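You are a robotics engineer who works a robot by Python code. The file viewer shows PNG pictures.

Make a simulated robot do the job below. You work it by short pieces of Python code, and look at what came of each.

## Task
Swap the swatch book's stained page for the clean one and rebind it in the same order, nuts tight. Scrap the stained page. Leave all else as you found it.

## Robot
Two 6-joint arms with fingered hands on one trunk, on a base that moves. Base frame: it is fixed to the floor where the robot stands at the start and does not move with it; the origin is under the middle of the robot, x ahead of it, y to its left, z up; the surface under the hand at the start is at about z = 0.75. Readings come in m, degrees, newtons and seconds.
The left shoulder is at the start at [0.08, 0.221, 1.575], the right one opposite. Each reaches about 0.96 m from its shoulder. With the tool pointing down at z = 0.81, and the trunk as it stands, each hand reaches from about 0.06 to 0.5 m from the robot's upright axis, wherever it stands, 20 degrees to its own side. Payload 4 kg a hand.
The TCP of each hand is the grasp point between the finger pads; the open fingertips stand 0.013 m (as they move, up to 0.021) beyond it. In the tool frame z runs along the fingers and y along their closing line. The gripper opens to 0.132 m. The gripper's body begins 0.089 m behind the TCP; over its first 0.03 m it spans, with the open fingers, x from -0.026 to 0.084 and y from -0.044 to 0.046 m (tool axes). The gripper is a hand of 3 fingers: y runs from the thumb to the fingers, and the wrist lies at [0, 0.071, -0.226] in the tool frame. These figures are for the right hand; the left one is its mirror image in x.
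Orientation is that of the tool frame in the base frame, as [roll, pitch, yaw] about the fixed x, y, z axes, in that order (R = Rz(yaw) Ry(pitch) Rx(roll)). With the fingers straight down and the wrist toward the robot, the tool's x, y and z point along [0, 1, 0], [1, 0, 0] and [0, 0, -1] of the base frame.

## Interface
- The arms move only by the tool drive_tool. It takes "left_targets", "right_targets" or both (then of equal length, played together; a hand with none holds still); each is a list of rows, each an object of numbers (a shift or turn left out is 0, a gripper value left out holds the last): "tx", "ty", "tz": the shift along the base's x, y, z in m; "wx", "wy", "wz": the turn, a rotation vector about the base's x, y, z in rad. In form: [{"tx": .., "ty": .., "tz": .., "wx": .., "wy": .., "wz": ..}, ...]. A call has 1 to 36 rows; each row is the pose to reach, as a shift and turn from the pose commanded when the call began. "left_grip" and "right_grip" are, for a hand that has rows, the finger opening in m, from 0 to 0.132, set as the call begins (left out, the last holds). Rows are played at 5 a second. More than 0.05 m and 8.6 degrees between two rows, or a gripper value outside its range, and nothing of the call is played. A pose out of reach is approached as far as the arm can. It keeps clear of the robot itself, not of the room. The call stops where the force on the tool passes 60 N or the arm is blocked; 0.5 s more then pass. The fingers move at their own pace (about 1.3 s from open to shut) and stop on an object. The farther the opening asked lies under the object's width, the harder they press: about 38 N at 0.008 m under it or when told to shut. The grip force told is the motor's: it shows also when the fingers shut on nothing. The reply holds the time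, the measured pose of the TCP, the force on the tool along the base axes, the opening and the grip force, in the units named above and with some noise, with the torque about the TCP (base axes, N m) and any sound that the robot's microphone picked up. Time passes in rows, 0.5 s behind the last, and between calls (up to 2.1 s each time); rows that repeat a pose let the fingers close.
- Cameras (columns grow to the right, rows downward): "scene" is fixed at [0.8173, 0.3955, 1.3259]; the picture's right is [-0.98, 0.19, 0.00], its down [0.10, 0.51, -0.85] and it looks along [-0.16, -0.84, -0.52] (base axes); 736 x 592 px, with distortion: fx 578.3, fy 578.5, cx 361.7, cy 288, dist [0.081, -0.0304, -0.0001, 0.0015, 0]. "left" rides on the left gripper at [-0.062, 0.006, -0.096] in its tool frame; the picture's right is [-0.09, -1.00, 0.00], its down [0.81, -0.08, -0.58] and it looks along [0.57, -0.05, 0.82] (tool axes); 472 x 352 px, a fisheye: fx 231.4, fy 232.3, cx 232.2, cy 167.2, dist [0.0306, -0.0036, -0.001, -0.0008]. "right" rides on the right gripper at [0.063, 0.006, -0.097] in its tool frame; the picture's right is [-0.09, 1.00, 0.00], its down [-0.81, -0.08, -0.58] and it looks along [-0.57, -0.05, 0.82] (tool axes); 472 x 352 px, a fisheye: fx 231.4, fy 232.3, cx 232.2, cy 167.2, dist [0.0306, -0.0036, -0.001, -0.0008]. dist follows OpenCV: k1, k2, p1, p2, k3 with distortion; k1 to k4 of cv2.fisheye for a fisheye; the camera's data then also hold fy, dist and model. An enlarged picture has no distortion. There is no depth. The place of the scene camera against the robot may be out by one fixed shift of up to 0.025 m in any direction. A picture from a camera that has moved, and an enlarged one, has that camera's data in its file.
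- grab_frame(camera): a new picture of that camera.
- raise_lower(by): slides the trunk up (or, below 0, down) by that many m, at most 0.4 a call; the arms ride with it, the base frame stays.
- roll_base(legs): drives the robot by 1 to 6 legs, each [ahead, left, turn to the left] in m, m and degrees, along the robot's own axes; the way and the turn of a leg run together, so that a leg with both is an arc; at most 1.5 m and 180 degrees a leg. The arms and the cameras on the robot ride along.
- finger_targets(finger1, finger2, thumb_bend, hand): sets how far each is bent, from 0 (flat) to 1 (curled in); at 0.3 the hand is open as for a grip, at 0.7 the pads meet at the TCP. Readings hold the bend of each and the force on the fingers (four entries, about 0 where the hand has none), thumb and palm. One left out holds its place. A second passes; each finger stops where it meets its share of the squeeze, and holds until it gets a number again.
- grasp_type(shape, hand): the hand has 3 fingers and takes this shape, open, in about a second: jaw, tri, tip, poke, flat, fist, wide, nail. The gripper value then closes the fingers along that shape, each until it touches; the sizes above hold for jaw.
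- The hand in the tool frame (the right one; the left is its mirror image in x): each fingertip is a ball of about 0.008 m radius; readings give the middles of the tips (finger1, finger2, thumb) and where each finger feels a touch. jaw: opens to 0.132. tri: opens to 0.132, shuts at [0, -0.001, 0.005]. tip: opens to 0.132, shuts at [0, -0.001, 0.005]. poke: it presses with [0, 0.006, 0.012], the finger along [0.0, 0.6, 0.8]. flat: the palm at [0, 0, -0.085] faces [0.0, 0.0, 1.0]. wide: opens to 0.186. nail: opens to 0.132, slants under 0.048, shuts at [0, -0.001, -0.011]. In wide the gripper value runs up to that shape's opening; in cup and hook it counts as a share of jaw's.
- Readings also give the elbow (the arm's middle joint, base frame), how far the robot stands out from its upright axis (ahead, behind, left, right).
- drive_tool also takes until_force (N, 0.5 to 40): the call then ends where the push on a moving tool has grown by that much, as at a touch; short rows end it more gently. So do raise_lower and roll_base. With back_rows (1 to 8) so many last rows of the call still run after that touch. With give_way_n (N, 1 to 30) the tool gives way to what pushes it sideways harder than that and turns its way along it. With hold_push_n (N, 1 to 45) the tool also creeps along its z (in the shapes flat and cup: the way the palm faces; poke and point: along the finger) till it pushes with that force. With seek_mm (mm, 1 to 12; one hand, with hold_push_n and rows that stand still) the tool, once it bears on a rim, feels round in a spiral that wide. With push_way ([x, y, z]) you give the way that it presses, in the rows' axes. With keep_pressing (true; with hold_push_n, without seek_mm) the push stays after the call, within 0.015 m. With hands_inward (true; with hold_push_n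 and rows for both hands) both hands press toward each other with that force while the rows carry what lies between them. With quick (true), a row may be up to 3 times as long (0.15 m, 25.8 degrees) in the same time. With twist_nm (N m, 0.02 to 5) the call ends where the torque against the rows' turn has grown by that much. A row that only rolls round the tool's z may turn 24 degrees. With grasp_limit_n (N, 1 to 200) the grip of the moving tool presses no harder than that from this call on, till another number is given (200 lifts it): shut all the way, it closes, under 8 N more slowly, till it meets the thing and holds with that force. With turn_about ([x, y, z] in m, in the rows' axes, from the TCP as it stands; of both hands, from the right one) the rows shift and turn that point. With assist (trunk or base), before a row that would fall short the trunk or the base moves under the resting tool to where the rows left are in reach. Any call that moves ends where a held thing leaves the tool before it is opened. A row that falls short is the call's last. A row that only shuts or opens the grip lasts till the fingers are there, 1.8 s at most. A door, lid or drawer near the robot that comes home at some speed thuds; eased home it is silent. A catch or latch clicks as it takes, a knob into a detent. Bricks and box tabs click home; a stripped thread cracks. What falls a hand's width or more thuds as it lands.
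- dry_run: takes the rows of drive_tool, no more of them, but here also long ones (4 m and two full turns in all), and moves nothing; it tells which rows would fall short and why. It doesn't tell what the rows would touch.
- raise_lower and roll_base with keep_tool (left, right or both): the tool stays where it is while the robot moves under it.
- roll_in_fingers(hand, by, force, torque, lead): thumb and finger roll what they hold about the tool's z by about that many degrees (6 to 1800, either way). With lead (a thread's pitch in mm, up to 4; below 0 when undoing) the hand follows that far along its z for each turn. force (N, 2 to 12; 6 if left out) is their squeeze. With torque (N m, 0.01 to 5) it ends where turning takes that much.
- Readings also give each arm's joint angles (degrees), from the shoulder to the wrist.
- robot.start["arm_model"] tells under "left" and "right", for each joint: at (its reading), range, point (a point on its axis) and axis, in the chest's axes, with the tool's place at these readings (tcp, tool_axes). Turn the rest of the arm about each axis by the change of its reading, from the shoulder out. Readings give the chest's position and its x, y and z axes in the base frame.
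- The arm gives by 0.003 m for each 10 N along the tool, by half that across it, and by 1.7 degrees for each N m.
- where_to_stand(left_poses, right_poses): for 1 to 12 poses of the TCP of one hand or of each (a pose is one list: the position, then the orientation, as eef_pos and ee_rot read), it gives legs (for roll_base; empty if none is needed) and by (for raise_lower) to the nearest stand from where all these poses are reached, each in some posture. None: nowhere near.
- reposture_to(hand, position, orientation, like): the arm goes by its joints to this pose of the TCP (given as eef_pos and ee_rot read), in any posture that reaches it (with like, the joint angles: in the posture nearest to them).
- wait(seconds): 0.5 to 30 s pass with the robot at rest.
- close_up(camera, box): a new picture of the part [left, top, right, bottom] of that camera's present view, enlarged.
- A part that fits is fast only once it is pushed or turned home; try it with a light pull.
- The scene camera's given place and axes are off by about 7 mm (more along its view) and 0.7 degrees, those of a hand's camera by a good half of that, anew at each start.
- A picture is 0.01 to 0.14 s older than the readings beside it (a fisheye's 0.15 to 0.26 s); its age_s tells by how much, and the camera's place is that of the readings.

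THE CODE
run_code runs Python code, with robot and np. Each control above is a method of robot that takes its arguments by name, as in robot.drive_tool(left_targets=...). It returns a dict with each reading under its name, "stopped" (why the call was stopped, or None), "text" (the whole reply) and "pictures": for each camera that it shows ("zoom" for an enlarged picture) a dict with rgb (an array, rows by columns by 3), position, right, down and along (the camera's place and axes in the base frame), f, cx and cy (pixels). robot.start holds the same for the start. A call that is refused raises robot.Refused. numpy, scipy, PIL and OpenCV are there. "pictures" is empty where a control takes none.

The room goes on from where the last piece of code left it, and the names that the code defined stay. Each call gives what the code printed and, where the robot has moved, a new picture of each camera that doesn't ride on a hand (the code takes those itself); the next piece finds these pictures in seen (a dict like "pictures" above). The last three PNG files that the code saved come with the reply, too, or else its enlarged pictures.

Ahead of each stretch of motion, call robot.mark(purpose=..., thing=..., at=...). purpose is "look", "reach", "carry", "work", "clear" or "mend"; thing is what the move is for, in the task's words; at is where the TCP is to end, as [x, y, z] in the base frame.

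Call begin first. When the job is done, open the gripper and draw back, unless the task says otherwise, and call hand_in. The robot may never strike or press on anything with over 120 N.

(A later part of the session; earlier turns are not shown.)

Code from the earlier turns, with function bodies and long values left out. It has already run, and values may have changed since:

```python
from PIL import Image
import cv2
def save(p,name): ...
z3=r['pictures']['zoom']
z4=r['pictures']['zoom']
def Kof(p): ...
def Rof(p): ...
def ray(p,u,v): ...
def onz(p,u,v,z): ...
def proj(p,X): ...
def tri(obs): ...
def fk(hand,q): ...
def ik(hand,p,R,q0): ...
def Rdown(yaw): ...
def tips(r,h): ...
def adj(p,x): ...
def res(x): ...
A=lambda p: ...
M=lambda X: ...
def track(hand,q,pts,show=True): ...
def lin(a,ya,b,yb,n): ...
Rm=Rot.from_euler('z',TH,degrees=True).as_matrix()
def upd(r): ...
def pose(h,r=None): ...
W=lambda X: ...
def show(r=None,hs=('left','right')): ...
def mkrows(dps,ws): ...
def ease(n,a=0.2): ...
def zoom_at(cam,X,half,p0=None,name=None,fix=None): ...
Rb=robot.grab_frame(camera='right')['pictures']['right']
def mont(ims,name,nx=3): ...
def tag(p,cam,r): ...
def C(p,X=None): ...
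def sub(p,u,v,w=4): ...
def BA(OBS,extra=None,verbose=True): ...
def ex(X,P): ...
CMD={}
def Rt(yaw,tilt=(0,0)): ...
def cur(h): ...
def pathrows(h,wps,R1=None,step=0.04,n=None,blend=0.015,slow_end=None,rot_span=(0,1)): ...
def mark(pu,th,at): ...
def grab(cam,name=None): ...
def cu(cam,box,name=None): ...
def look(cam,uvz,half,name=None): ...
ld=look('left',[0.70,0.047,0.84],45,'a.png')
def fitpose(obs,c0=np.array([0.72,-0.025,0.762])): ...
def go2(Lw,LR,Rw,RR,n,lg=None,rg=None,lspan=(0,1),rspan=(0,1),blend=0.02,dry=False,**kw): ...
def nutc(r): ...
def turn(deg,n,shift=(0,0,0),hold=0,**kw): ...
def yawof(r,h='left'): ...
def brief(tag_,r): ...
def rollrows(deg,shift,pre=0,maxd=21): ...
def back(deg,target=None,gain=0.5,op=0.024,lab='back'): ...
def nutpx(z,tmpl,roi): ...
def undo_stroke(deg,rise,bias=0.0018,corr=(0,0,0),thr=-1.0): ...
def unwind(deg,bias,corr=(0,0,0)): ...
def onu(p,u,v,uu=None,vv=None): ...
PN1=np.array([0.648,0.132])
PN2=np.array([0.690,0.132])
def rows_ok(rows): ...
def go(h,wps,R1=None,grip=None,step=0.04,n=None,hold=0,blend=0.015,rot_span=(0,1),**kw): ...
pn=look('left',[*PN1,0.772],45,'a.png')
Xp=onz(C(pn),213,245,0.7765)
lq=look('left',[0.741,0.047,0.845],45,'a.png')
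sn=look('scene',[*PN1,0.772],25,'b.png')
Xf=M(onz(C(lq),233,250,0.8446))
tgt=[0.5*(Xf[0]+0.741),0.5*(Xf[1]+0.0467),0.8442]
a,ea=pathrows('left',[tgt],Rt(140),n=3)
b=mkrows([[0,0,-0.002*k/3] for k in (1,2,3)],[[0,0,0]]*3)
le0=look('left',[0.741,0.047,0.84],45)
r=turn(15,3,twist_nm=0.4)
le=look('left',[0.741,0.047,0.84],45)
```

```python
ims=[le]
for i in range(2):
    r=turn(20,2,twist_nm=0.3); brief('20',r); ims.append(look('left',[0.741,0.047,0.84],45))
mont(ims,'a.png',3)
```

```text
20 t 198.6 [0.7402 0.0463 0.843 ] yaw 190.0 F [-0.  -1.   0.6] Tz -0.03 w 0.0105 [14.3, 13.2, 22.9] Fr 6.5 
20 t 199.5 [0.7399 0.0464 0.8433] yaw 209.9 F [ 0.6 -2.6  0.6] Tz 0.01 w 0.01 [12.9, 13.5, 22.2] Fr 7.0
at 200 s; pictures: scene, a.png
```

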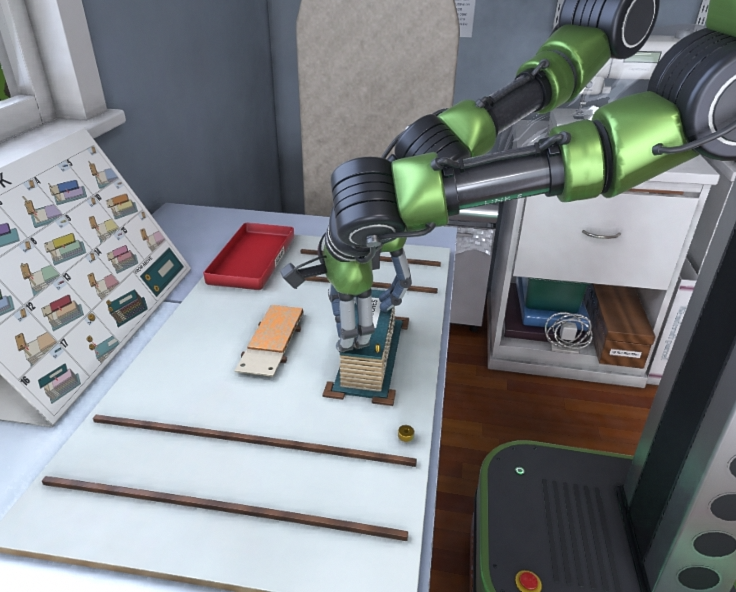

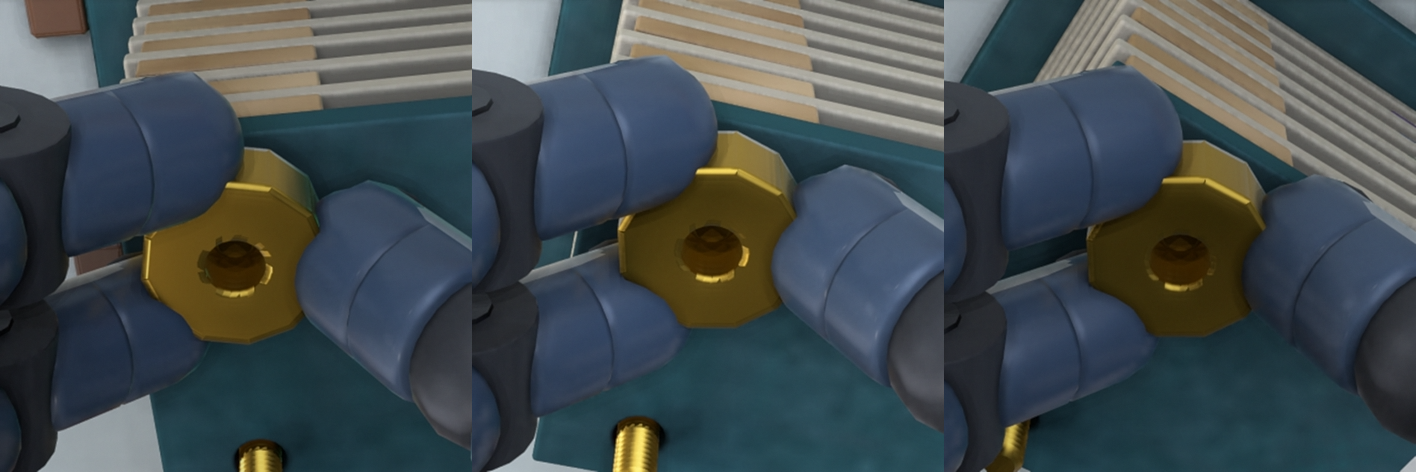

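```python
r=upd(robot.drive_tool(left_targets=rollrows(42,(0,0,0.0003)),twist_nm=0.4,grasp_limit_n=9)); brief('turn',r)
r,st=unwind(112,0,(0.0003,0.0002,0.0003))
for i in range(12):
    if i<7: 
        r=upd(robot.drive_tool(left_targets=rollrows(112,(0,0,0.0003),pre=2),left_grip=0.0,grasp_limit_n=9,twist_nm=0.4)); brief('turn',r)
        if r['stopped']: st='stop'; break
        r,st=unwind(112,0)
    else: r,st=undo_stroke(112,0.0003)
    if st!='on': break
print(i,st)
le=look('left',[0.741,0.047,0.845],45,'b.png'); se=look('scene',[0.73,0.047,0.84],30,'a.png')
```

```text
turn t 200.5 [0.7402 0.046  0.8442] yaw 252.0 F [-1.1 -3.1  0.3] Tz 0.01 w 0.0104 [5.6, 7.3, 8.0] Fr 6.9 
back t 203.4 [0.7396 0.0474 0.8459] yaw 139.7 F [ 0.  -0.3 -0.2] Tz 0.01 w 0.0242 [0.0, 0.0, 0.1] Fr 5.8 
turn t 206.1 [0.7411 0.047  0.8451] yaw 252.2 F [-1.5 -2.7 -0.4] Tz 0.0 w 0.013 [3.8, 5.2, 6.4] Fr 6.7 
back t 208.7 [0.7409 0.0473 0.8451] yaw 139.7 F [ 0.1 -0.2  0.5] Tz 0.02 w 0.0228 [0.0, 0.1, 0.1] Fr 6.6 
turn t 211.4 [0.7407 0.0474 0.8456] yaw 252.3 F [-0.8 -3.5  0.4] Tz -0.01 w 0.012 [3.7, 5.2, 7.1] Fr 6.1 
back t 214.0 [0.741  0.0464 0.8461] yaw 139.9 F [ 0.4 -0.5  0.8] Tz -0.01 w 0.0231 [0.0, 0.1, 0.0] Fr 6.2 
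turn t 216.7 [0.7408 0.0461 0.8458] yaw 252.1 F [ 0.9 -3.6  0.5] Tz -0.02 w 0.0129 [2.7, 4.9, 8.7] Fr 6.9 
back t 220.3 [0.7392 0.0474 0.8457] yaw 139.9 F [-0.8 -0.1  0.5] Tz 0.0 w 0.0239 [0.0, 0.0, 0.0] Fr 5.9 
turn t 223.1 [0.7409 0.0456 0.8452] yaw 252.4 F [-2.7 -3.1 -0.4] Tz -0.01 w 0.0138 [4.1, 5.1, 6.0] Fr 5.9 
back t 225.7 [0.7405 0.0462 0.845 ] yaw 139.7 F [-0.1  0.4 -0.2] Tz -0.02 w 0.0207 [0.1, 0.1, 0.2] Fr 6.4 
turn t 228.2 [0.7403 0.0451 0.8467] yaw 252.1 F [-0.3 -5.1  0.3] Tz -0.03 w 0.0116 [4.0, 4.8, 8.4] Fr 5.9 
back t 231.8 [0.7407 0.0477 0.8456] yaw 139.6 F [-0.4 -0.5  0.9] Tz -0.05 w 0.0228 [0.0, 0.0, 0.0] Fr 5.2 
turn t 234.5 [0.7408 0.0454 0.8462] yaw 252.3 F [-2.6 -2.6 -0.5] Tz 0.0 w 0.0109 [4.6, 5.6, 7.2] Fr 6.4 
back t 237.2 [0.7407 0.0459 0.8465] yaw 139.8 F [ 0.4 -0.   0.1] Tz 0.01 w 0.0231 [0.0, 0.0, 0.1] Fr 5.1 
turn t 239.9 [0.7414 0.0464 0.8478] yaw 252.1 F [-1.3 -4.8  0. ] Tz 0.01 w 0.0112 [4.3, 5.4, 8.2] Fr 4.9 
back t 243.6 [0.7415 0.0468 0.8477] yaw 139.5 F [-0.9 -0.   1.1] Tz -0.02 w 0.0242 [0.1, 0.0, 0.1] Fr 6.2 
turn t 246.4 [0.7417 0.0464 0.8482] yaw 252.0 F [ 2.2 -2.8 -3.8] Tz -0.03 w 0.0121 [3.7, 3.5, 7.8] Fr 6.5 
back t 248.3 [0.7387 0.0478 0.8472] yaw 139.7 F [ 0.7 -1.1  0.3] Tz 0.0 w 0.0238 [0.1, 0.0, 0.0] Fr 6.8 
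turn t 251.1 [0.7412 0.0444 0.8489] yaw 252.2 F [ 1.9 -5.7 -3.8] Tz -0.08 w 0.013 [3.4, 4.1, 8.6] Fr 6.7 
back t 253.0 [0.7408 0.0473 0.8475] yaw 139.8 F [ 0.  -0.9 -0.4] Tz 0.03 w 0.0239 [0.1, 0.0, 0.0] Fr 6.7 
turn t 255.8 [0.7409 0.0465 0.85  ] yaw 252.0 F [ 0.7 -1.3 -0.5] Tz -0.02 w 0.012 [1.6, 3.1, 5.4] Fr 6.3 
9 free?
at 256 s; pictures: scene, b.png, a.png
```

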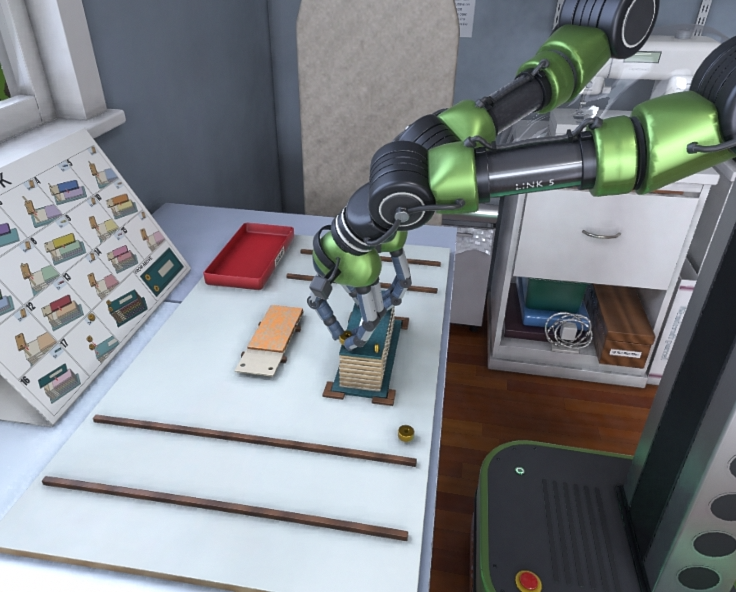

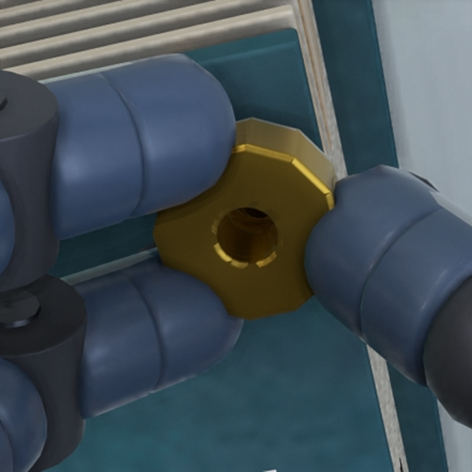

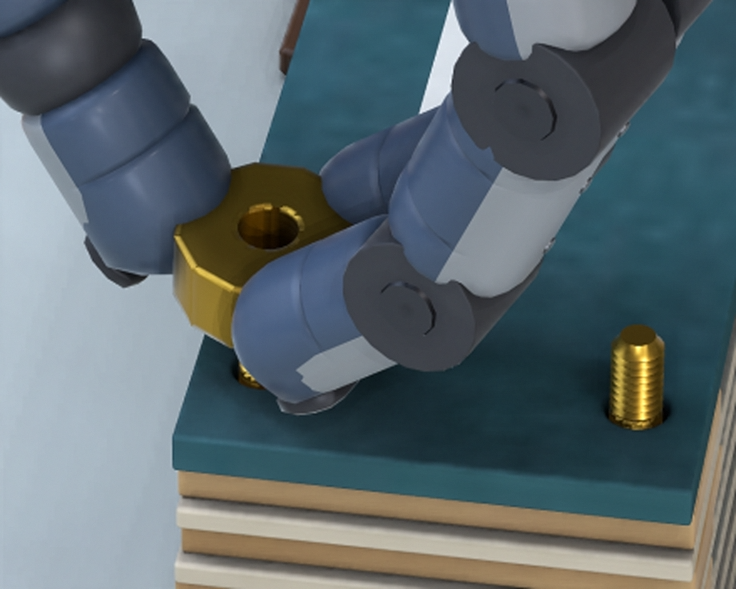

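```python
mark('carry','far nut',[*PN2,0.777])
r=upd(robot.drive_tool(left_targets=mkrows([[0,0,z] for z in (0.003,0.007,0.012,0.017)],[[0,0,0]]*4),until_force=3.0,grasp_limit_n=4)); brief('lift',r); print(r['left_fingertips'],nutc(r)); CMD.clear()
a_=look('left',[0.741,0.047,0.865],45)
if not r['stopped']:
    r=go('left',[[*PN2,0.868],[*PN2,0.783]],Rt(180),n=11,blend=0.04,rot_span=(0,0.85)); print(r['left_fingertips'],nutc(r))
    b_=look('left',[*PN2,0.782],45); mont([a_,b_],'a.png',2)
```

```text
lift t 257.3 [0.7406 0.0473 0.8662] yaw 251.9 F [ 0.5 -0.4 -0.1] Tz -0.02 w 0.0093 [1.0, 1.4, 1.9] Fr 6.2 
[[-0.0121, 0.0109, 0.0053], [0.0123, 0.0084, 0.0053], [0.0002, -0.0166, 0.0045]] (array([-0.001 , -0.0006]), np.float64(0.016027045155909223))
t 260.6 stopped: None
  left uvz [0.6913 0.1316 0.7843] rpy [-179.9    0.1  180.1] F [ 0.   0.2 -0.2] T [0.   0.05 0.04] w 0.0081 ff 3.4 [1.4, 2.2, 0.0, 0.0, 3.1, 0.0] q [24.1, 7.6, 0.0, 57.3, 36.4, -84.7, 56.4]
[[-0.0121, 0.0109, 0.0053], [0.0123, 0.0086, 0.0059], [0.0004, -0.0146, 0.0037]] (array([-0.0008,  0.0006]), np.float64(0.015289924737663831))
at 261 s; pictures: scene, a.png
```

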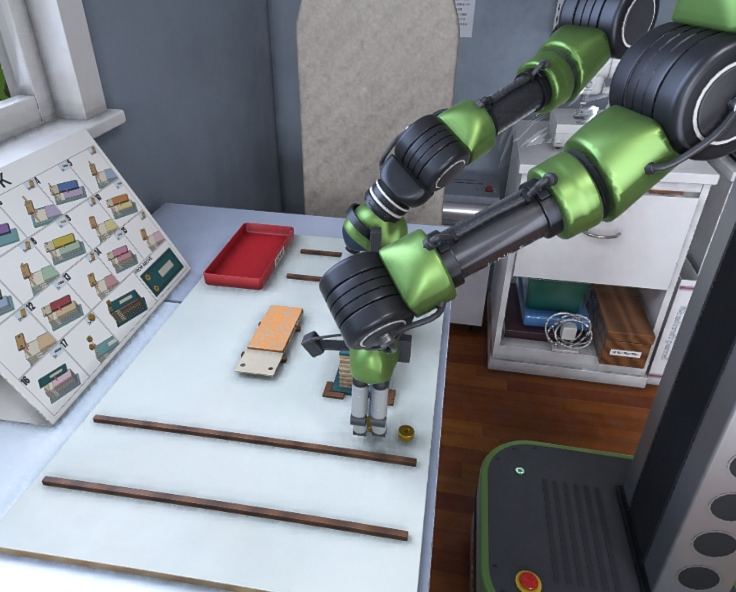

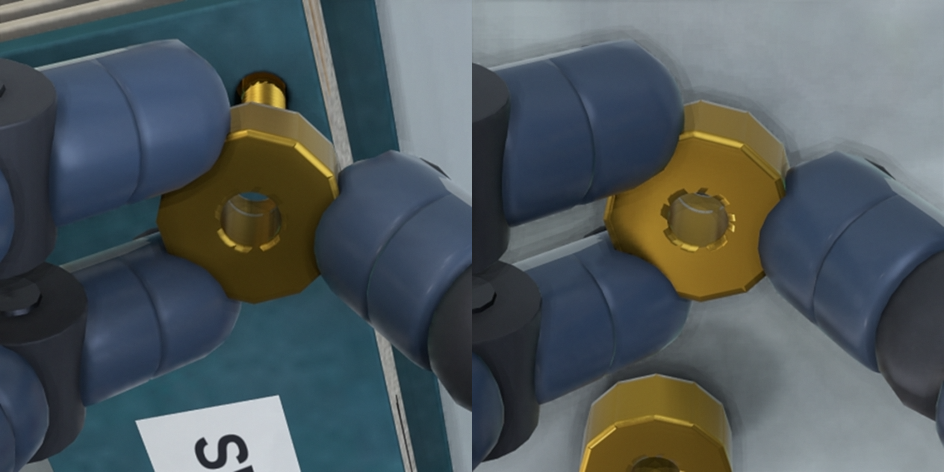

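```python
r=go('left',[[*PN2,0.7768]],Rt(180),n=2)
mark('clear','far nut',[0.72,0.145,0.885])
r=upd(robot.drive_tool(left_targets=mkrows([[0,0,0]],[[0,0,0]]),left_grip=0.028,grasp_limit_n=200)); brief('open',r)
pn2=look('left',[*PN2,0.772],45,'a.png')
CMD.pop('right',None)
r=go2([[*PN2,0.83],[0.72,0.145,0.885]],Rt(180),[[0.7205,-0.056,0.852],[0.7205,-0.026,0.856]],Rt(270),n=7,blend=0.02,rspan=(0.3,1))
sn=look('scene',[0.67,0.132,0.772],45,'b.png'); Rg=grab('right','c.png')
```

```text
t 261.4 stopped: None
  left uvz [0.6893 0.1324 0.7769] rpy [-179.9    0.1  180.2] F [-0.   0.9  1.4] T [-0.01  0.02  0.  ] w 0.0083 ff 3.7 [1.6, 2.6, 0.0, 0.1, 3.4, 0.1] q [24.2, 8.3, 0.0, 55.1, 36.5, -83.5, 55.4]
open t 262.8 [0.6893 0.1323 0.7766] yaw 180.2 F [-0.3  0.2  0.3] Tz 0.02 w 0.0295 [0.0, 0.0, 0.1] Fr 6.7 
t 264.9 stopped: None
  left uvz [0.722  0.1462 0.8848] rpy [-179.9    0.1  180.2] F [0.6 0.  0.1] T [ 0.02  0.02 -0.01] w 0.0291 ff 0.1 [0.0, 0.0, 0.0, 0.0, 0.0, 0.1] q [24.1, 6.0, 0.0, 77.7, 36.8, -99.8, 67.5]
  right uvz [ 0.721  -0.0258  0.8536] rpy [179.9  -0.1 -90. ] F [ 0.   0.5 -0.5] T [ 0.   -0.01  0.  ] w 0.0212 ff 0.1 [0.2, 0.1, 0.0, 0.0, 0.1, 0.0] q [-50.0, 20.0, 0.0, 52.8, -38.7, -51.4, -111.3]
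at 265 s; pictures: scene, a.png, b.png, c.png
```

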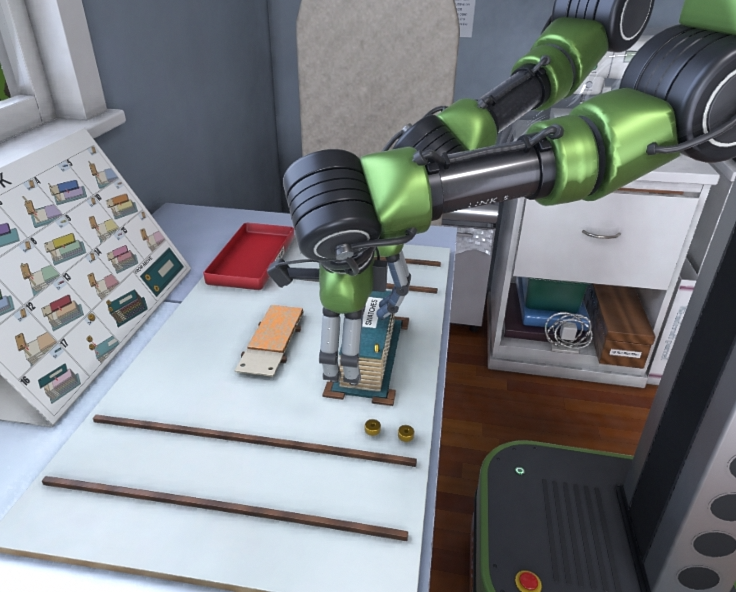

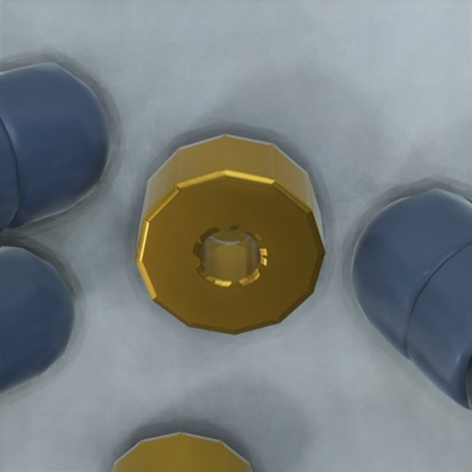

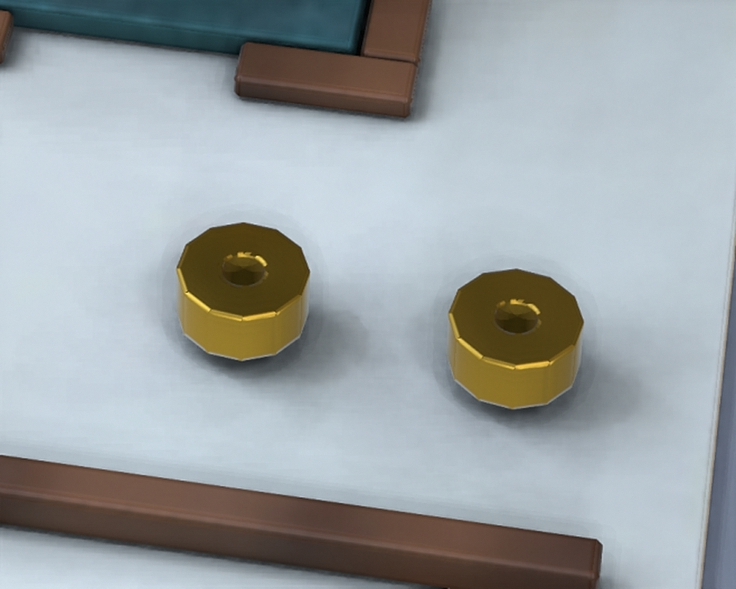

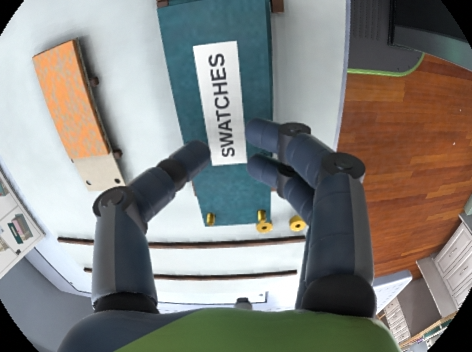

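```python
from scipy.ndimage import map_coordinates
def prof(p,P):
    uv=proj(C(p),np.array([W(x) for x in P])); return np.stack([map_coordinates(p['rgb'][...,c].astype(float),[uv[:,1],uv[:,0]],order=1) for c in range(3)],1)
zs=np.arange(0.760,0.832,0.0005)
pr=prof(z4,[[0.72,0.0605,z] for z in zs])
print(' | '.join('%.4f %d,%d,%d'%(z,*c) for z,c in zip(zs,pr)))
def ortho(p,z,u0,u1,v0,v1,res=0.0002):
    # picture of the plane z: columns go with -v (left = +v), rows with -u (top = far)
    U,Vv=np.meshgrid(np.arange(u1,u0,-res),np.arange(v1,v0,-res),indexing='ij')
    P=np.stack([U,Vv,np.full_like(U,z)],-1).reshape(-1,3)@Rm.T
    uv=proj(C(p),P).astype(np.float32).reshape(*U.shape,2)
    im=cv2.remap(p['rgb'],uv[...,0],uv[...,1],cv2.INTER_CUBIC).copy()
    for u in np.arange(np.ceil(u0*100),u1*100)/100:
        y=int(round((u1-u)/res)); cv2.line(im,(0,y),(8,y),(255,0,0),1); cv2.putText(im,'%.2f'%u,(10,y+4),0,0.35,(255,0,0),1)
    for v in np.arange(np.ceil(v0*100),v1*100)/100:
        x=int(round((v1-v)/res)); cv2.line(im,(x,0),(x,8),(255,0,0),1); cv2.putText(im,'%.2f'%v,(x-14,20),0,0.35,(255,0,0),1)
    return im
q1=look('right',[0.72,0.04,0.83],45,'b.png'); q2=look('right',[0.72,-0.065,0.83],(75,70))
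Image.fromarray(ortho(q2,0.829,0.68,0.76,-0.12,0.0)).save('a.png')
lq=look('left',[0.72,0.047,0.825],50,'c.png')
```

```text
0.7600 42,78,90 | 0.7605 42,75,86 | 0.7610 42,72,83 | 0.7615 42,70,81 | 0.7620 43,71,82 | 0.7625 41,71,81 | 0.7630 43,72,82 | 0.7635 42,71,82 | 0.7640 42,71,81 | 0.7645 42,70,81 | 0.7650 41,69,80 | 0.7655 41,69,79 | 0.7660 38,66,76 | 0.7665 39,67,77 | 0.7670 36,64,73 | 0.7675 33,58,66 | 0.7680 31,51,56 | 0.7685 72,77,76 | 0.7690 124,121,113 | 0.7695 121,118,108 | 0.7700 126,122,112 | 0.7705 135,131,121 | 0.7710 162,159,151 | 0.7715 140,137,130 | 0.7720 106,103,98 | 0.7725 81,78,74 | 0.7730 82,74,65 | 0.7735 102,86,67 | 0.7740 111,92,68 | 0.7745 114,95,70 | 0.7750 112,93,69 | 0.7755 113,95,70 | 0.7760 106,90,68 | 0.7765 125,117,101 | 0.7770 149,145,133 | 0.7775 151,147,135 | 0.7780 153,149,137 | 0.7785 164,159,148 | 0.7790 180,174,166 | 0.7795 126,122,117 | 0.7800 96,94,90 | 0.7805 88,85,81 | 0.7810 96,85,74 | 0.7815 129,108,86 | 0.7820 126,103,78 | 0.7825 129,107,81 | 0.7830 127,105,79 | 0.7835 128,106,80 | 0.7840 123,104,80 | 0.7845 155,145,128 | 0.7850 166,162,149 | 0.7855 165,161,149 | 0.7860 170,164,152 | 0.7865 184,179,167 | 0.7870 184,179,169 | 0.7875 120,117,110 | 0.7880 101,98,94 | 0.7885 83,79,74 | 0.7890 103,91,75 | 0.7895 142,119,92 | 0.7900 138,114,86 | 0.7905 141,118,89 | 0.7910 139,116,88 | 0.7915 138,116,89 | 0.7920 134,115,92 | 0.7925 171,163,146 | 0.7930 174,170,156 | 0.7935 175,171,158 | 0.7940 176,170,158 | 0.7945 193,187,174 | 0.7950 180,175,165 | 0.7955 118,114,109 | 0.7960 95,92,88 | 0.7965 88,84,77 | 0.7970 114,97,76 | 0.7975 134,108,78 | 0.7980 137,110,78 | 0.7985 141,113,81 | 0.7990 142,115,82 | 0.7995 141,114,82 | 0.8000 140,120,94 | 0.8005 184,174,158 | 0.8010 187,183,167 | 0.8015 189,184,169 | 0.8020 186,181,167 | 0.8025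 199,194,182 | 0.8030 169,165,157 | 0.8035 120,116,112 | 0.8040 89,86,82 | 0.8045 77,71,64 | 0.8050 122,105,85 | 0.8055 138,114,85 | 0.8060 146,120,90 | 0.8065 149,123,92 | 0.8070 150,125,93 | 0.8075 149,124,93 | 0.8080 149,130,104 | 0.8085 191,183,164 | 0.8090 191,186,171 | 0.8095 191,186,171 | 0.8100 188,184,169 | 0.8105 201,198,184 | 0.8110 168,164,156 | 0.8115 120,116,111 | 0.8120 97,94,91 | 0.8125 85,78,70 | 0.8130 132,112,89 | 0.8135 144,119,87 | 0.8140 149,122,88 | 0.8145 149,121,87 | 0.8150 150,122,88 | 0.8155 151,124,90 | 0.8160 151,129,101 | 0.8165 199,190,172 | 0.8170 196,191,176 | 0.8175 195,190,174 | 0.8180 191,186,170 | 0.8185 207,202,189 | 0.8190 169,165,157 | 0.8195 112,109,104 | 0.8200 92,90,86 | 0.8205 86,81,73 | 0.8210 128,110,87 | 0.8215 141,117,85 | 0.8220 148,124,90 | 0.8225 156,130,96 | 0.8230 157,131,97 | 0.8235 159,133,99 | 0.8240 145,132,109 | 0.8245 66,89,90 | 0.8250 52,93,101 | 0.8255 50,91,101 | 0.8260 48,90,100 | 0.8265 48,91,99 | 0.8270 50,91,100 | 0.8275 50,92,101 | 0.8280 50,92,101 | 0.8285 56,99,111 | 0.8290 61,103,118 | 0.8295 51,92,107 | 0.8300 51,89,104 | 0.8305 50,87,102 | 0.8310 49,86,100 | 0.8315 48,84,98
at 265 s; pictures: b.png, a.png, c.png
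```

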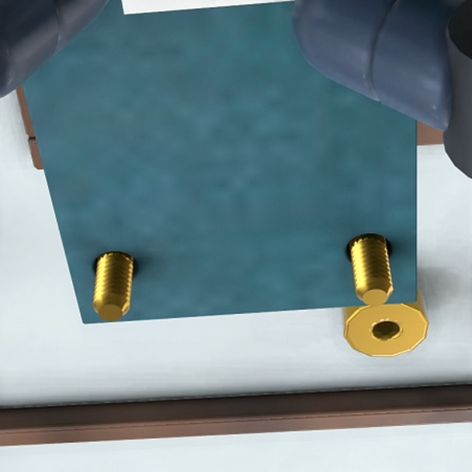

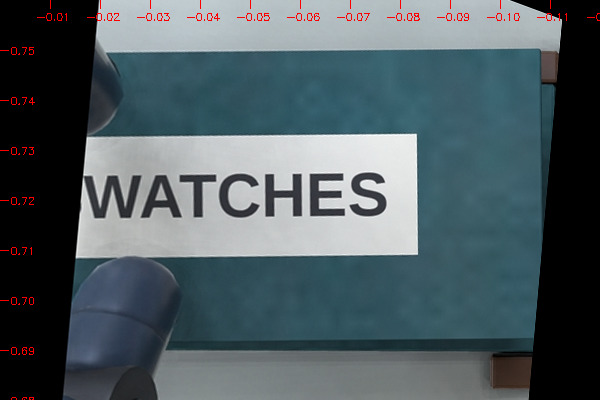

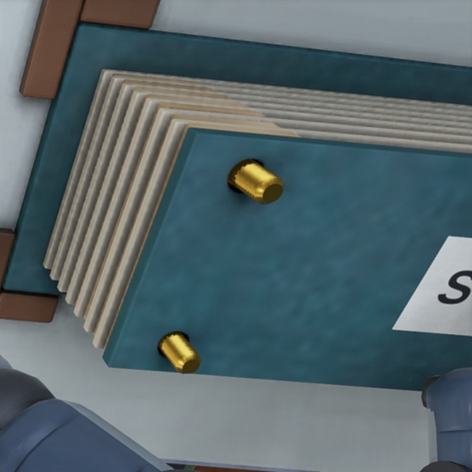

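```python
print('tray rim',[M(tri([(C(z3),*a),(C(Rb),*b)])[0]) for a,b in [((372,224),(95,182))]])
for zz in (0.78,0.785): print([M(onz(C(z3),u,v,zz)) for u,v in [(184,205),(372,224),(478,56),(318,42)]])
print('tray foot',[M(onz(C(z3),u,v,0.763)) for u,v in [(189,241),(372,262)]])
print('rails',[M(onz(C(Rb),u,v,0.770)) for u,v in [(101,147),(293,128),(78,83),(295,52)]])
for cz in (1.47,1.45,1.43,1.41):
    o=[]
    for h,P,yaw in [('right',[0.995,-0.29,0.785],270),('right',[0.995,-0.29,0.83],270),('right',[0.875,-0.03,0.775],270),('right',[0.86,-0.274,0.775],270),('right',[0.68,-0.274,0.775],270),('left',[0.72,0.145,0.885],180),('left',[0.72,0.145,0.885],195),('left',[0.88,0.13,0.765],180),('left',[0.75,0.13,0.85],180)]:
        q,e=ik(h,np.array([P[0]-0.261,P[1]+0.17,P[2]-cz]),Rdown(yaw),[-20,20,0,60,-20,-50,-150] if h=='right' else [20,6,0,77,37,-100,67]); o.append((round(e*1000,1),int(q[3]),int(q[5]),int(q[6])))
    print(cz,o)
```

```text
tray rim [array([ 0.9378, -0.1741,  0.7842])]
[array([ 1.053 , -0.1835,  0.78  ]), array([ 0.9436, -0.184 ,  0.78  ]), array([ 0.9438, -0.4012,  0.78  ]), array([ 1.052 , -0.4006,  0.78  ])]
[array([ 1.0489, -0.1755,  0.785 ]), array([ 0.9406, -0.176 ,  0.785 ]), array([ 0.9408, -0.3912,  0.785 ]), array([ 1.0479, -0.3906,  0.785 ])]
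tray foot [array([ 1.0481, -0.1734,  0.763 ]), array([ 0.941 , -0.1719,  0.763 ])]
rails [array([ 0.9045, -0.2278,  0.77  ]), array([ 0.6289, -0.227 ,  0.77  ]), array([ 0.9045, -0.3277,  0.77  ]), array([ 0.6277, -0.3251,  0.77  ])]
1.47 [(np.float64(28.9), 12, -17, -153), (np.float64(4.4), 12, -22, -157), (np.float64(29.5), 12, -30, -105), (np.float64(0.0), 58, -37, -156), (np.float64(0.0), 91, -44, -146), (np.float64(0.0), 92, -110, 77), (np.float64(0.0), 96, -102, 88), (np.float64(15.3), 12, -71, 55), (np.float64(0.0), 82, -103, 75)]
1.45 [(np.float64(17.7), 12, -19, -155), (np.float64(0.0), 27, -31, -162), (np.float64(18.3), 12, -32, -108), (np.float64(0.0), 64, -41, -158), (np.float64(0.0), 95, -47, -148), (np.float64(0.0), 95, -113, 79), (np.float64(0.0), 99, -104, 90), (np.float64(4.5), 12, -73, 57), (np.float64(0.0), 85, -106, 77)]
1.43 [(np.float64(7.0), 12, -21, -157), (np.float64(0.0), 37, -38, -164), (np.float64(7.5), 12, -33, -110), (np.float64(0.0), 68, -45, -159), (np.float64(0.0), 99, -50, -149), (np.float64(4.5), 98, -114, 81), (np.float64(0.0), 102, -107, 93), (np.float64(0.0), 28, -81, 63), (np.float64(0.0), 89, -108, 79)]
1.41 [(np.float64(0.0), 23, -29, -161), (np.float64(0.0), 43, -42, -165), (np.float64(0.0), 22, -39, -118), (np.float64(0.0), 73, -48, -160), (np.float64(0.0), 103, -54, -151), (np.float64(15.6), 101, -114, 83), (np.float64(0.0), 104, -109, 95), (np.float64(0.0), 38, -86, 67), (np.float64(0.0), 92, -111, 82)]
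at 265 s; pictures: none, as the robot has not moved
```

```python
mark('reach','cover',[0.7205,-0.0245,0.832])
r=go2([[0.74,0.14,0.865]],Rt(190),[[0.7205,-0.0245,0.853]],Rt(270),n=3,rg=0.074)
r=upd(robot.raise_lower(by=-0.152,keep_tool='both')); CMD.clear(); show(); print(r['chest position'])
r=go('right',[[0.7205,-0.0245,0.8322]],Rt(270.3),n=4); print(r['right_fingertips'])
q0=grab('right','a.png'); sq=look('scene',[0.72,-0.02,0.83],40,'b.png'); lq=look('left',[0.72,-0.02,0.825],45,'c.png')
```

```text
t 265.9 stopped: None
  left uvz [0.7385 0.1401 0.8651] rpy [-179.8   -0.1  189.8] F [ 0.4  0.4 -0.4] T [-0.01  0.03  0.02] w 0.0291 ff 0.2 [0.0, 0.1, 0.0, 0.0, 0.0, 0.1] q [23.0, 7.5, 0.0, 72.3, 39.0, -90.2, 73.6]
  right uvz [ 0.7205 -0.0241  0.8507] rpy [179.9  -0.2 -90. ] F [ 0.3 -0.4  0.6] T [-0.03  0.01 -0.02] w 0.0731 ff 0.1 [0.1, 0.0, 0.0, 0.0, 0.0, 0.0] q [-50.1, 20.6, 0.0, 51.5, -39.2, -50.9, -110.6]
t 268.8 stopped: None
  left uvz [0.7384 0.1401 0.8652] rpy [-179.8    0.   189.8] F [-0.  -0.2  0. ] T [-0.    0.01 -0.01] w 0.0291 ff 0.2 [0.0, 0.1, 0.0, 0.1, 0.0, 0.0] q [23.0, 6.0, 0.0, 99.6, 42.0, -109.9, 90.4]
  right uvz [ 0.7189 -0.0248  0.8507] rpy [179.9  -0.1 -90. ] F [ 0.1  0.7 -0.2] T [-0.    0.01  0.  ] w 0.0732 ff 0.2 [0.0, 0.0, 0.0, 0.0, 0.1, 0.0] q [-50.1, 15.6, 0.0, 84.7, -30.6, -74.3, -128.7]
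[0.1828, -0.2519, 1.4048]
t 270.0 stopped: None
  right uvz [ 0.7215 -0.0238  0.8323] rpy [179.8  -0.1 -90. ] F [-0.4 -0.3  0. ] T [-0.    0.01  0.  ] w 0.0732 ff 0.0 [0.1, 0.0, 0.1, 0.0, 0.0, 0.0] q [-50.0, 15.7, 0.0, 81.4, -31.1, -71.5, -127.1]
[[0.0116, 0.0449, 0.0054], [-0.0113, 0.0444, 0.0053], [-0.0005, -0.046, 0.0044]]
at 270 s; pictures: scene, a.png, b.png, c.png
```

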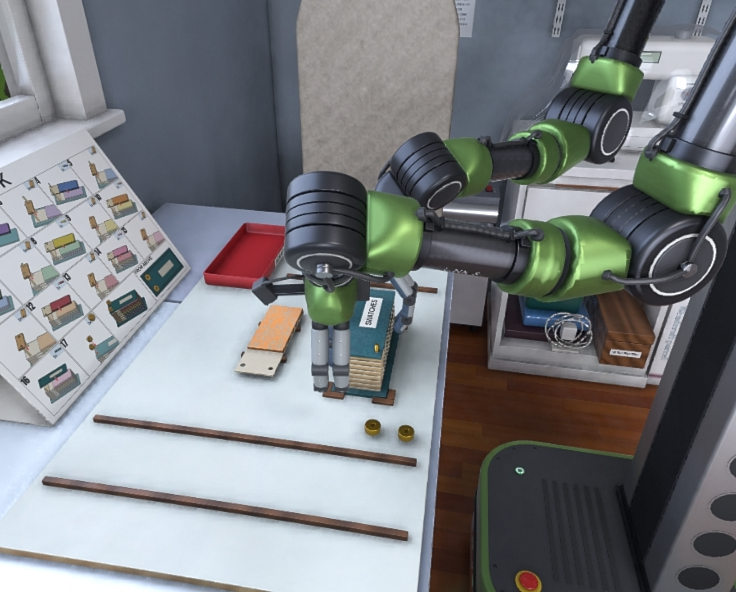

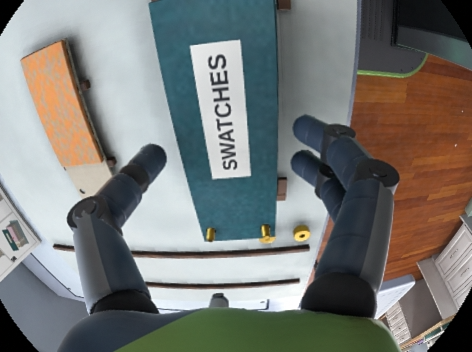

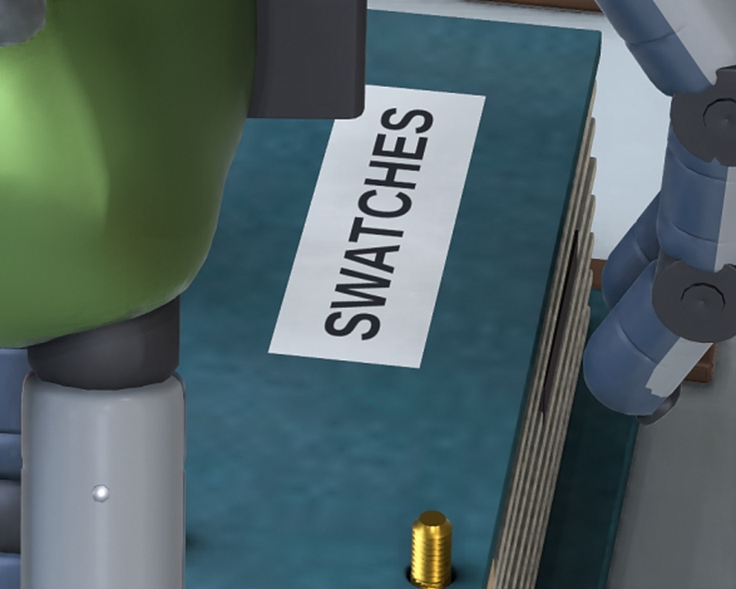

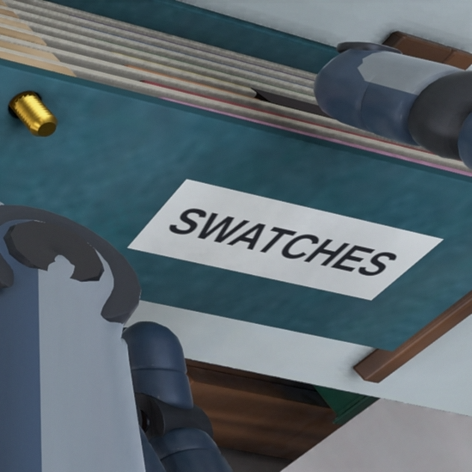

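```python
def still(n): return mkrows([[0,0,0]]*n,[[0,0,0]]*n)
def rinfo(lab,r,h='right'):
    p,_=pose(h,r); print(lab,'t',r['t'],M(p),'yaw %.1f'%yawof(r,h),'F',M(r[h+'_wrist_force']).round(1),'w',r[h+'_grip_width'],[r[h+'_finger forces'][i] for i in (0,1,4)],r[h+'_fingertips'],r.get(h+'_touch'),r['stopped'] or '')
r=upd(robot.drive_tool(right_targets=still(2),right_grip=0.05,grasp_limit_n=6)); rinfo('grip',r)
G_cover=r; qa=look('right',[0.72,0.04,0.83],45)
mark('carry','cover',[0.672,-0.277,0.779])
r=upd(robot.drive_tool(right_targets=mkrows([[0,0,z] for z in (0.003,0.008,0.014,0.02,0.025)],[[0,0,0]]*5),until_force=4.0)); rinfo('lift',r); CMD.clear()
qb=look('right',[0.72,0.04,0.855],45); mont([qa,qb],'a.png',2); sq=look('scene',[0.72,-0.0,0.84],55,'b.png'); lq=look('left',[0.72,0.0,0.835],60,'c.png')
```

```text
grip t 271.3 [ 0.7217 -0.0238  0.8324] yaw 270.0 F [0.5 1.  1.2] w 0.054 [2.4, 2.5, 5.1] [[0.012, 0.0351, 0.0057], [-0.0118, 0.0361, 0.0046], [0.0002, -0.0353, 0.0039]] [[0.0104, 0.0283, 0.005], [-0.0117, 0.0299, 0.0041], [-0.0001, -0.0278, 0.0041]] 
lift t 273.2 [ 0.7224 -0.0241  0.8583] yaw 270.0 F [ 0.   0.4 -0.7] w 0.0538 [3.0, 3.0, 6.0] [[0.0124, 0.0355, 0.005], [-0.0118, 0.0361, 0.0046], [0.0002, -0.0353, 0.0039]] [[0.0114, 0.0294, 0.0049], [-0.012, 0.029, 0.0053], [-0.0001, -0.0282, 0.0043]]
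at 273 s; pictures: scene, a.png, b.png, c.png
```

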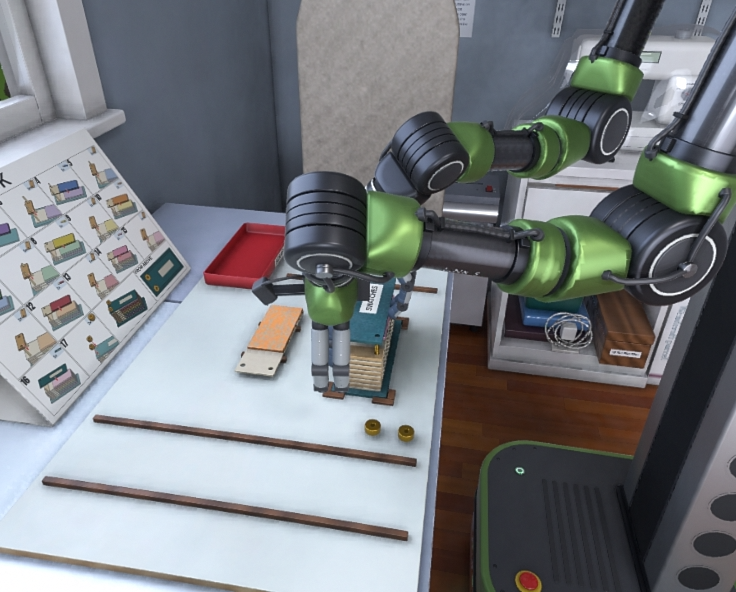

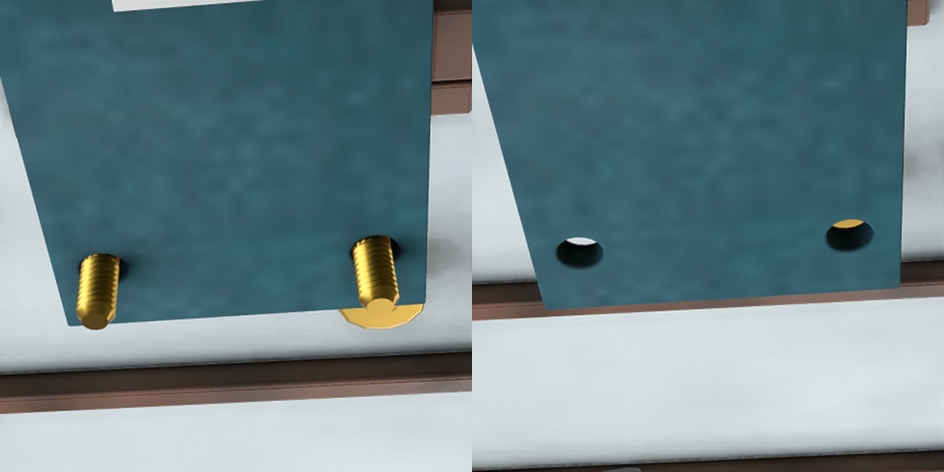

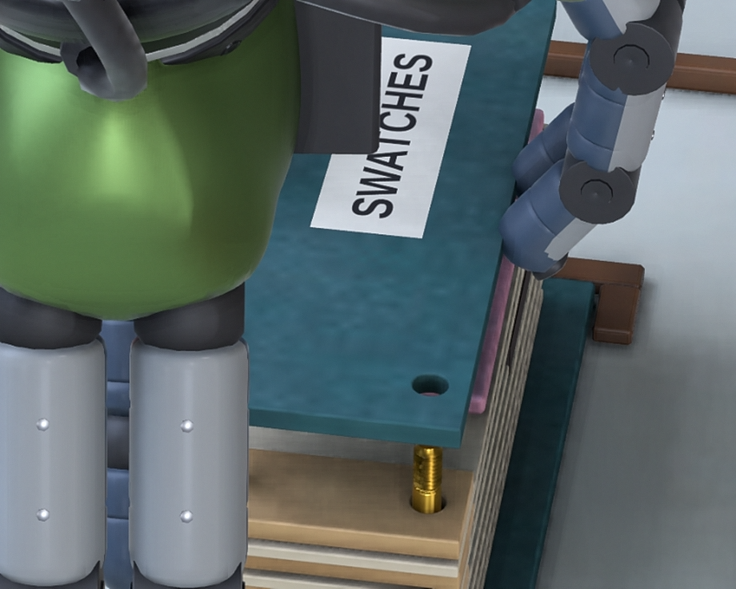

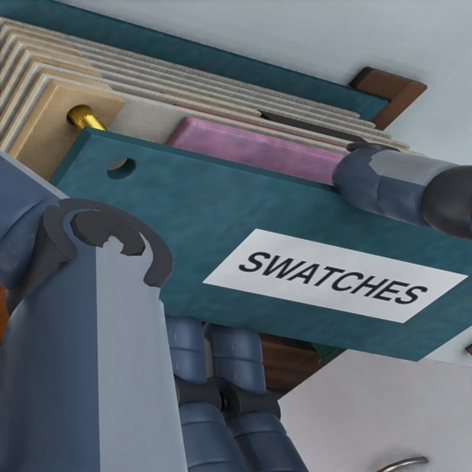

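```python
PK={'cover':np.array([0.672,-0.277]),'pink':np.array([0.762,-0.277]),'red':np.array([0.852,-0.277])}
r=go('right',[[*PK['cover'],0.858],[*PK['cover'],0.783]],Rt(270),n=14,blend=0.05)
r=go('right',[[*PK['cover'],0.7765]],Rt(270),n=2,until_force=2.5); rinfo('down',r)
q0=grab('right','a.png'); sq=look('scene',[*PK['cover'],0.775],60,'b.png')
```

```text
t 276.4 stopped: None
  right uvz [ 0.6722 -0.2778  0.7819] rpy [-179.9    0.2  -89.5] F [ 0.4  0.5 -0.1] T [-0.01 -0.   -0.02] w 0.0538 ff 5.8 [2.9, 2.9, 0.0, 0.1, 5.9, 0.1] q [-23.9, -14.7, 0.0, 106.8, -17.6, -55.5, -151.7]
t 277.6 stopped: stopped in row 2 (right hand): the force on the tool changed by as much as was asked; the commanded pose now lies on the row's line, as far along as the tool got
  right uvz [ 0.6721 -0.2768  0.7784] rpy [-179.9    0.2  -89.5] F [ 0.2 -1.  -0.1] T [-0.01  0.03 -0.02] w 0.0541 ff 5.9 [3.0, 3.0, 0.0, 0.0, 6.3, 0.1] q [-24.0, -14.6, 0.0, 106.3, -17.8, -55.1, -151.4]
down t 277.6 [ 0.6721 -0.2768  0.7784] yaw 270.5 F [ 0.2 -1.  -0.1] w 0.0541 [3.0, 3.0, 6.3] [[0.0124, 0.0355, 0.005], [-0.0118, 0.0361, 0.0046], [0.0001, -0.0354, 0.0037]] [[0.0109, 0.0289, 0.0048], [-0.0119, 0.0295, 0.0045], [0.0004, -0.0295, 0.0044]] stopped in row 2 (right hand): the force on the tool changed by as much as was asked; the commanded pose now lies on the row's line, as far along as the tool got
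at 278 s; pictures: scene, a.png, b.png
```

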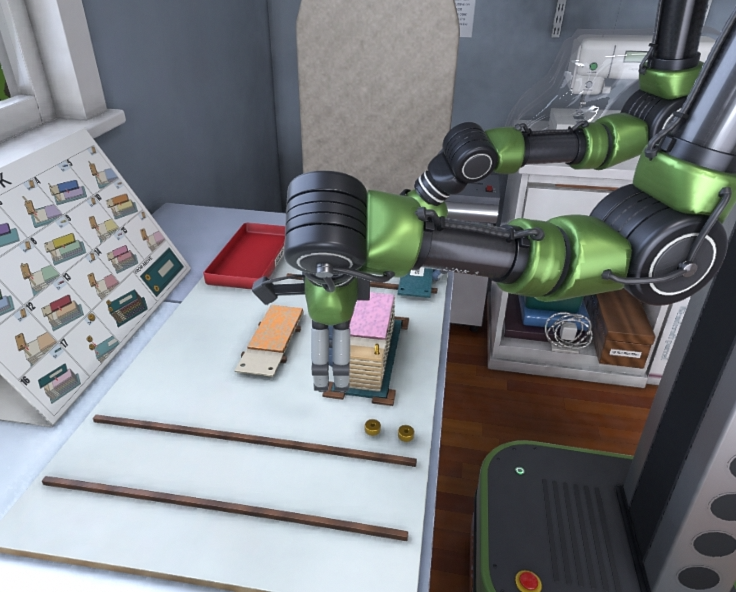

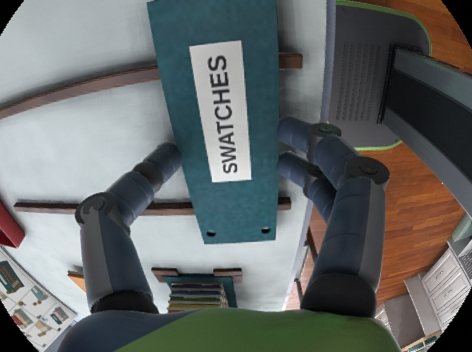

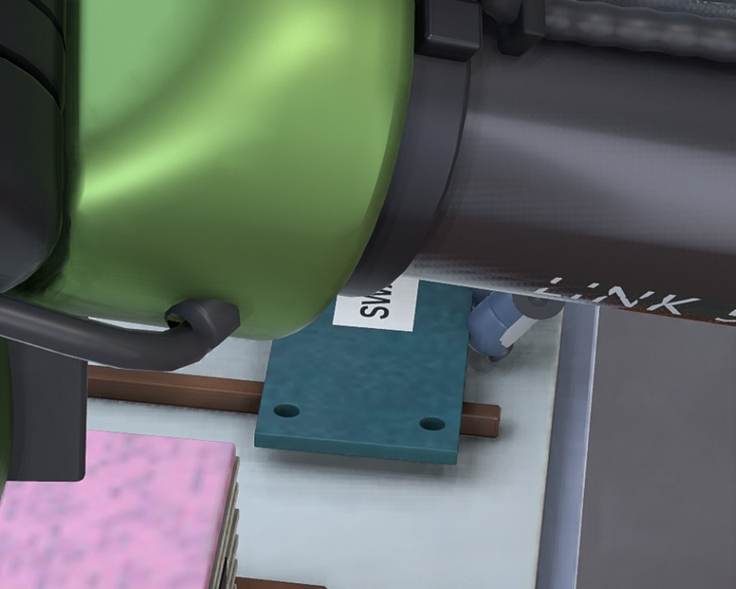

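```python
P_cover=r
mark('clear','cover',[*PK['cover'],0.80])
r=upd(robot.drive_tool(right_targets=still(1),right_grip=0.072)); rinfo('open',r); CMD.clear()
mark('reach','pink page with its spacer',[0.72,-0.024,0.823])
r=go('right',[[*PK['cover'],0.85],[0.7202,-0.024,0.85],[0.7202,-0.024,0.842]],Rt(270),n=12,blend=0.045)
q1=look('right',[0.72,0.035,0.82],50,'b.png'); q2=look('right',[0.72,-0.065,0.82],(75,70))
lq=look('left',[0.72,0.035,0.82],55,'c.png')
mont([ortho(q1,0.8245,0.68,0.76,0.0,0.08),ortho(q2,0.819,0.68,0.76,-0.12,-0.02),ortho(lq,0.8245,0.68,0.76,0.0,0.08)],'a.png',3)
```

```text
open t 279.4 [ 0.6707 -0.2773  0.7785] yaw 270.5 F [ 0.4 -0.2  0.3] w 0.0708 [0.1, 0.2, 0.0] [[0.0123, 0.0435, 0.0058], [-0.0119, 0.0435, 0.0052], [-0.0002, -0.0438, 0.0036]] None 
t 282.4 stopped: None
  right uvz [ 0.7213 -0.0218  0.8407] rpy [-179.9    0.3  -90. ] F [-0.6  0.6  1.4] T [-0.04 -0.01 -0.03] w 0.0712 ff 0.0 [0.2, 0.0, 0.0, 0.0, 0.0, 0.0] q [-50.3, 15.7, 0.0, 82.9, -31.1, -72.6, -127.4]
at 282 s; pictures: scene, b.png, c.png, a.png
```

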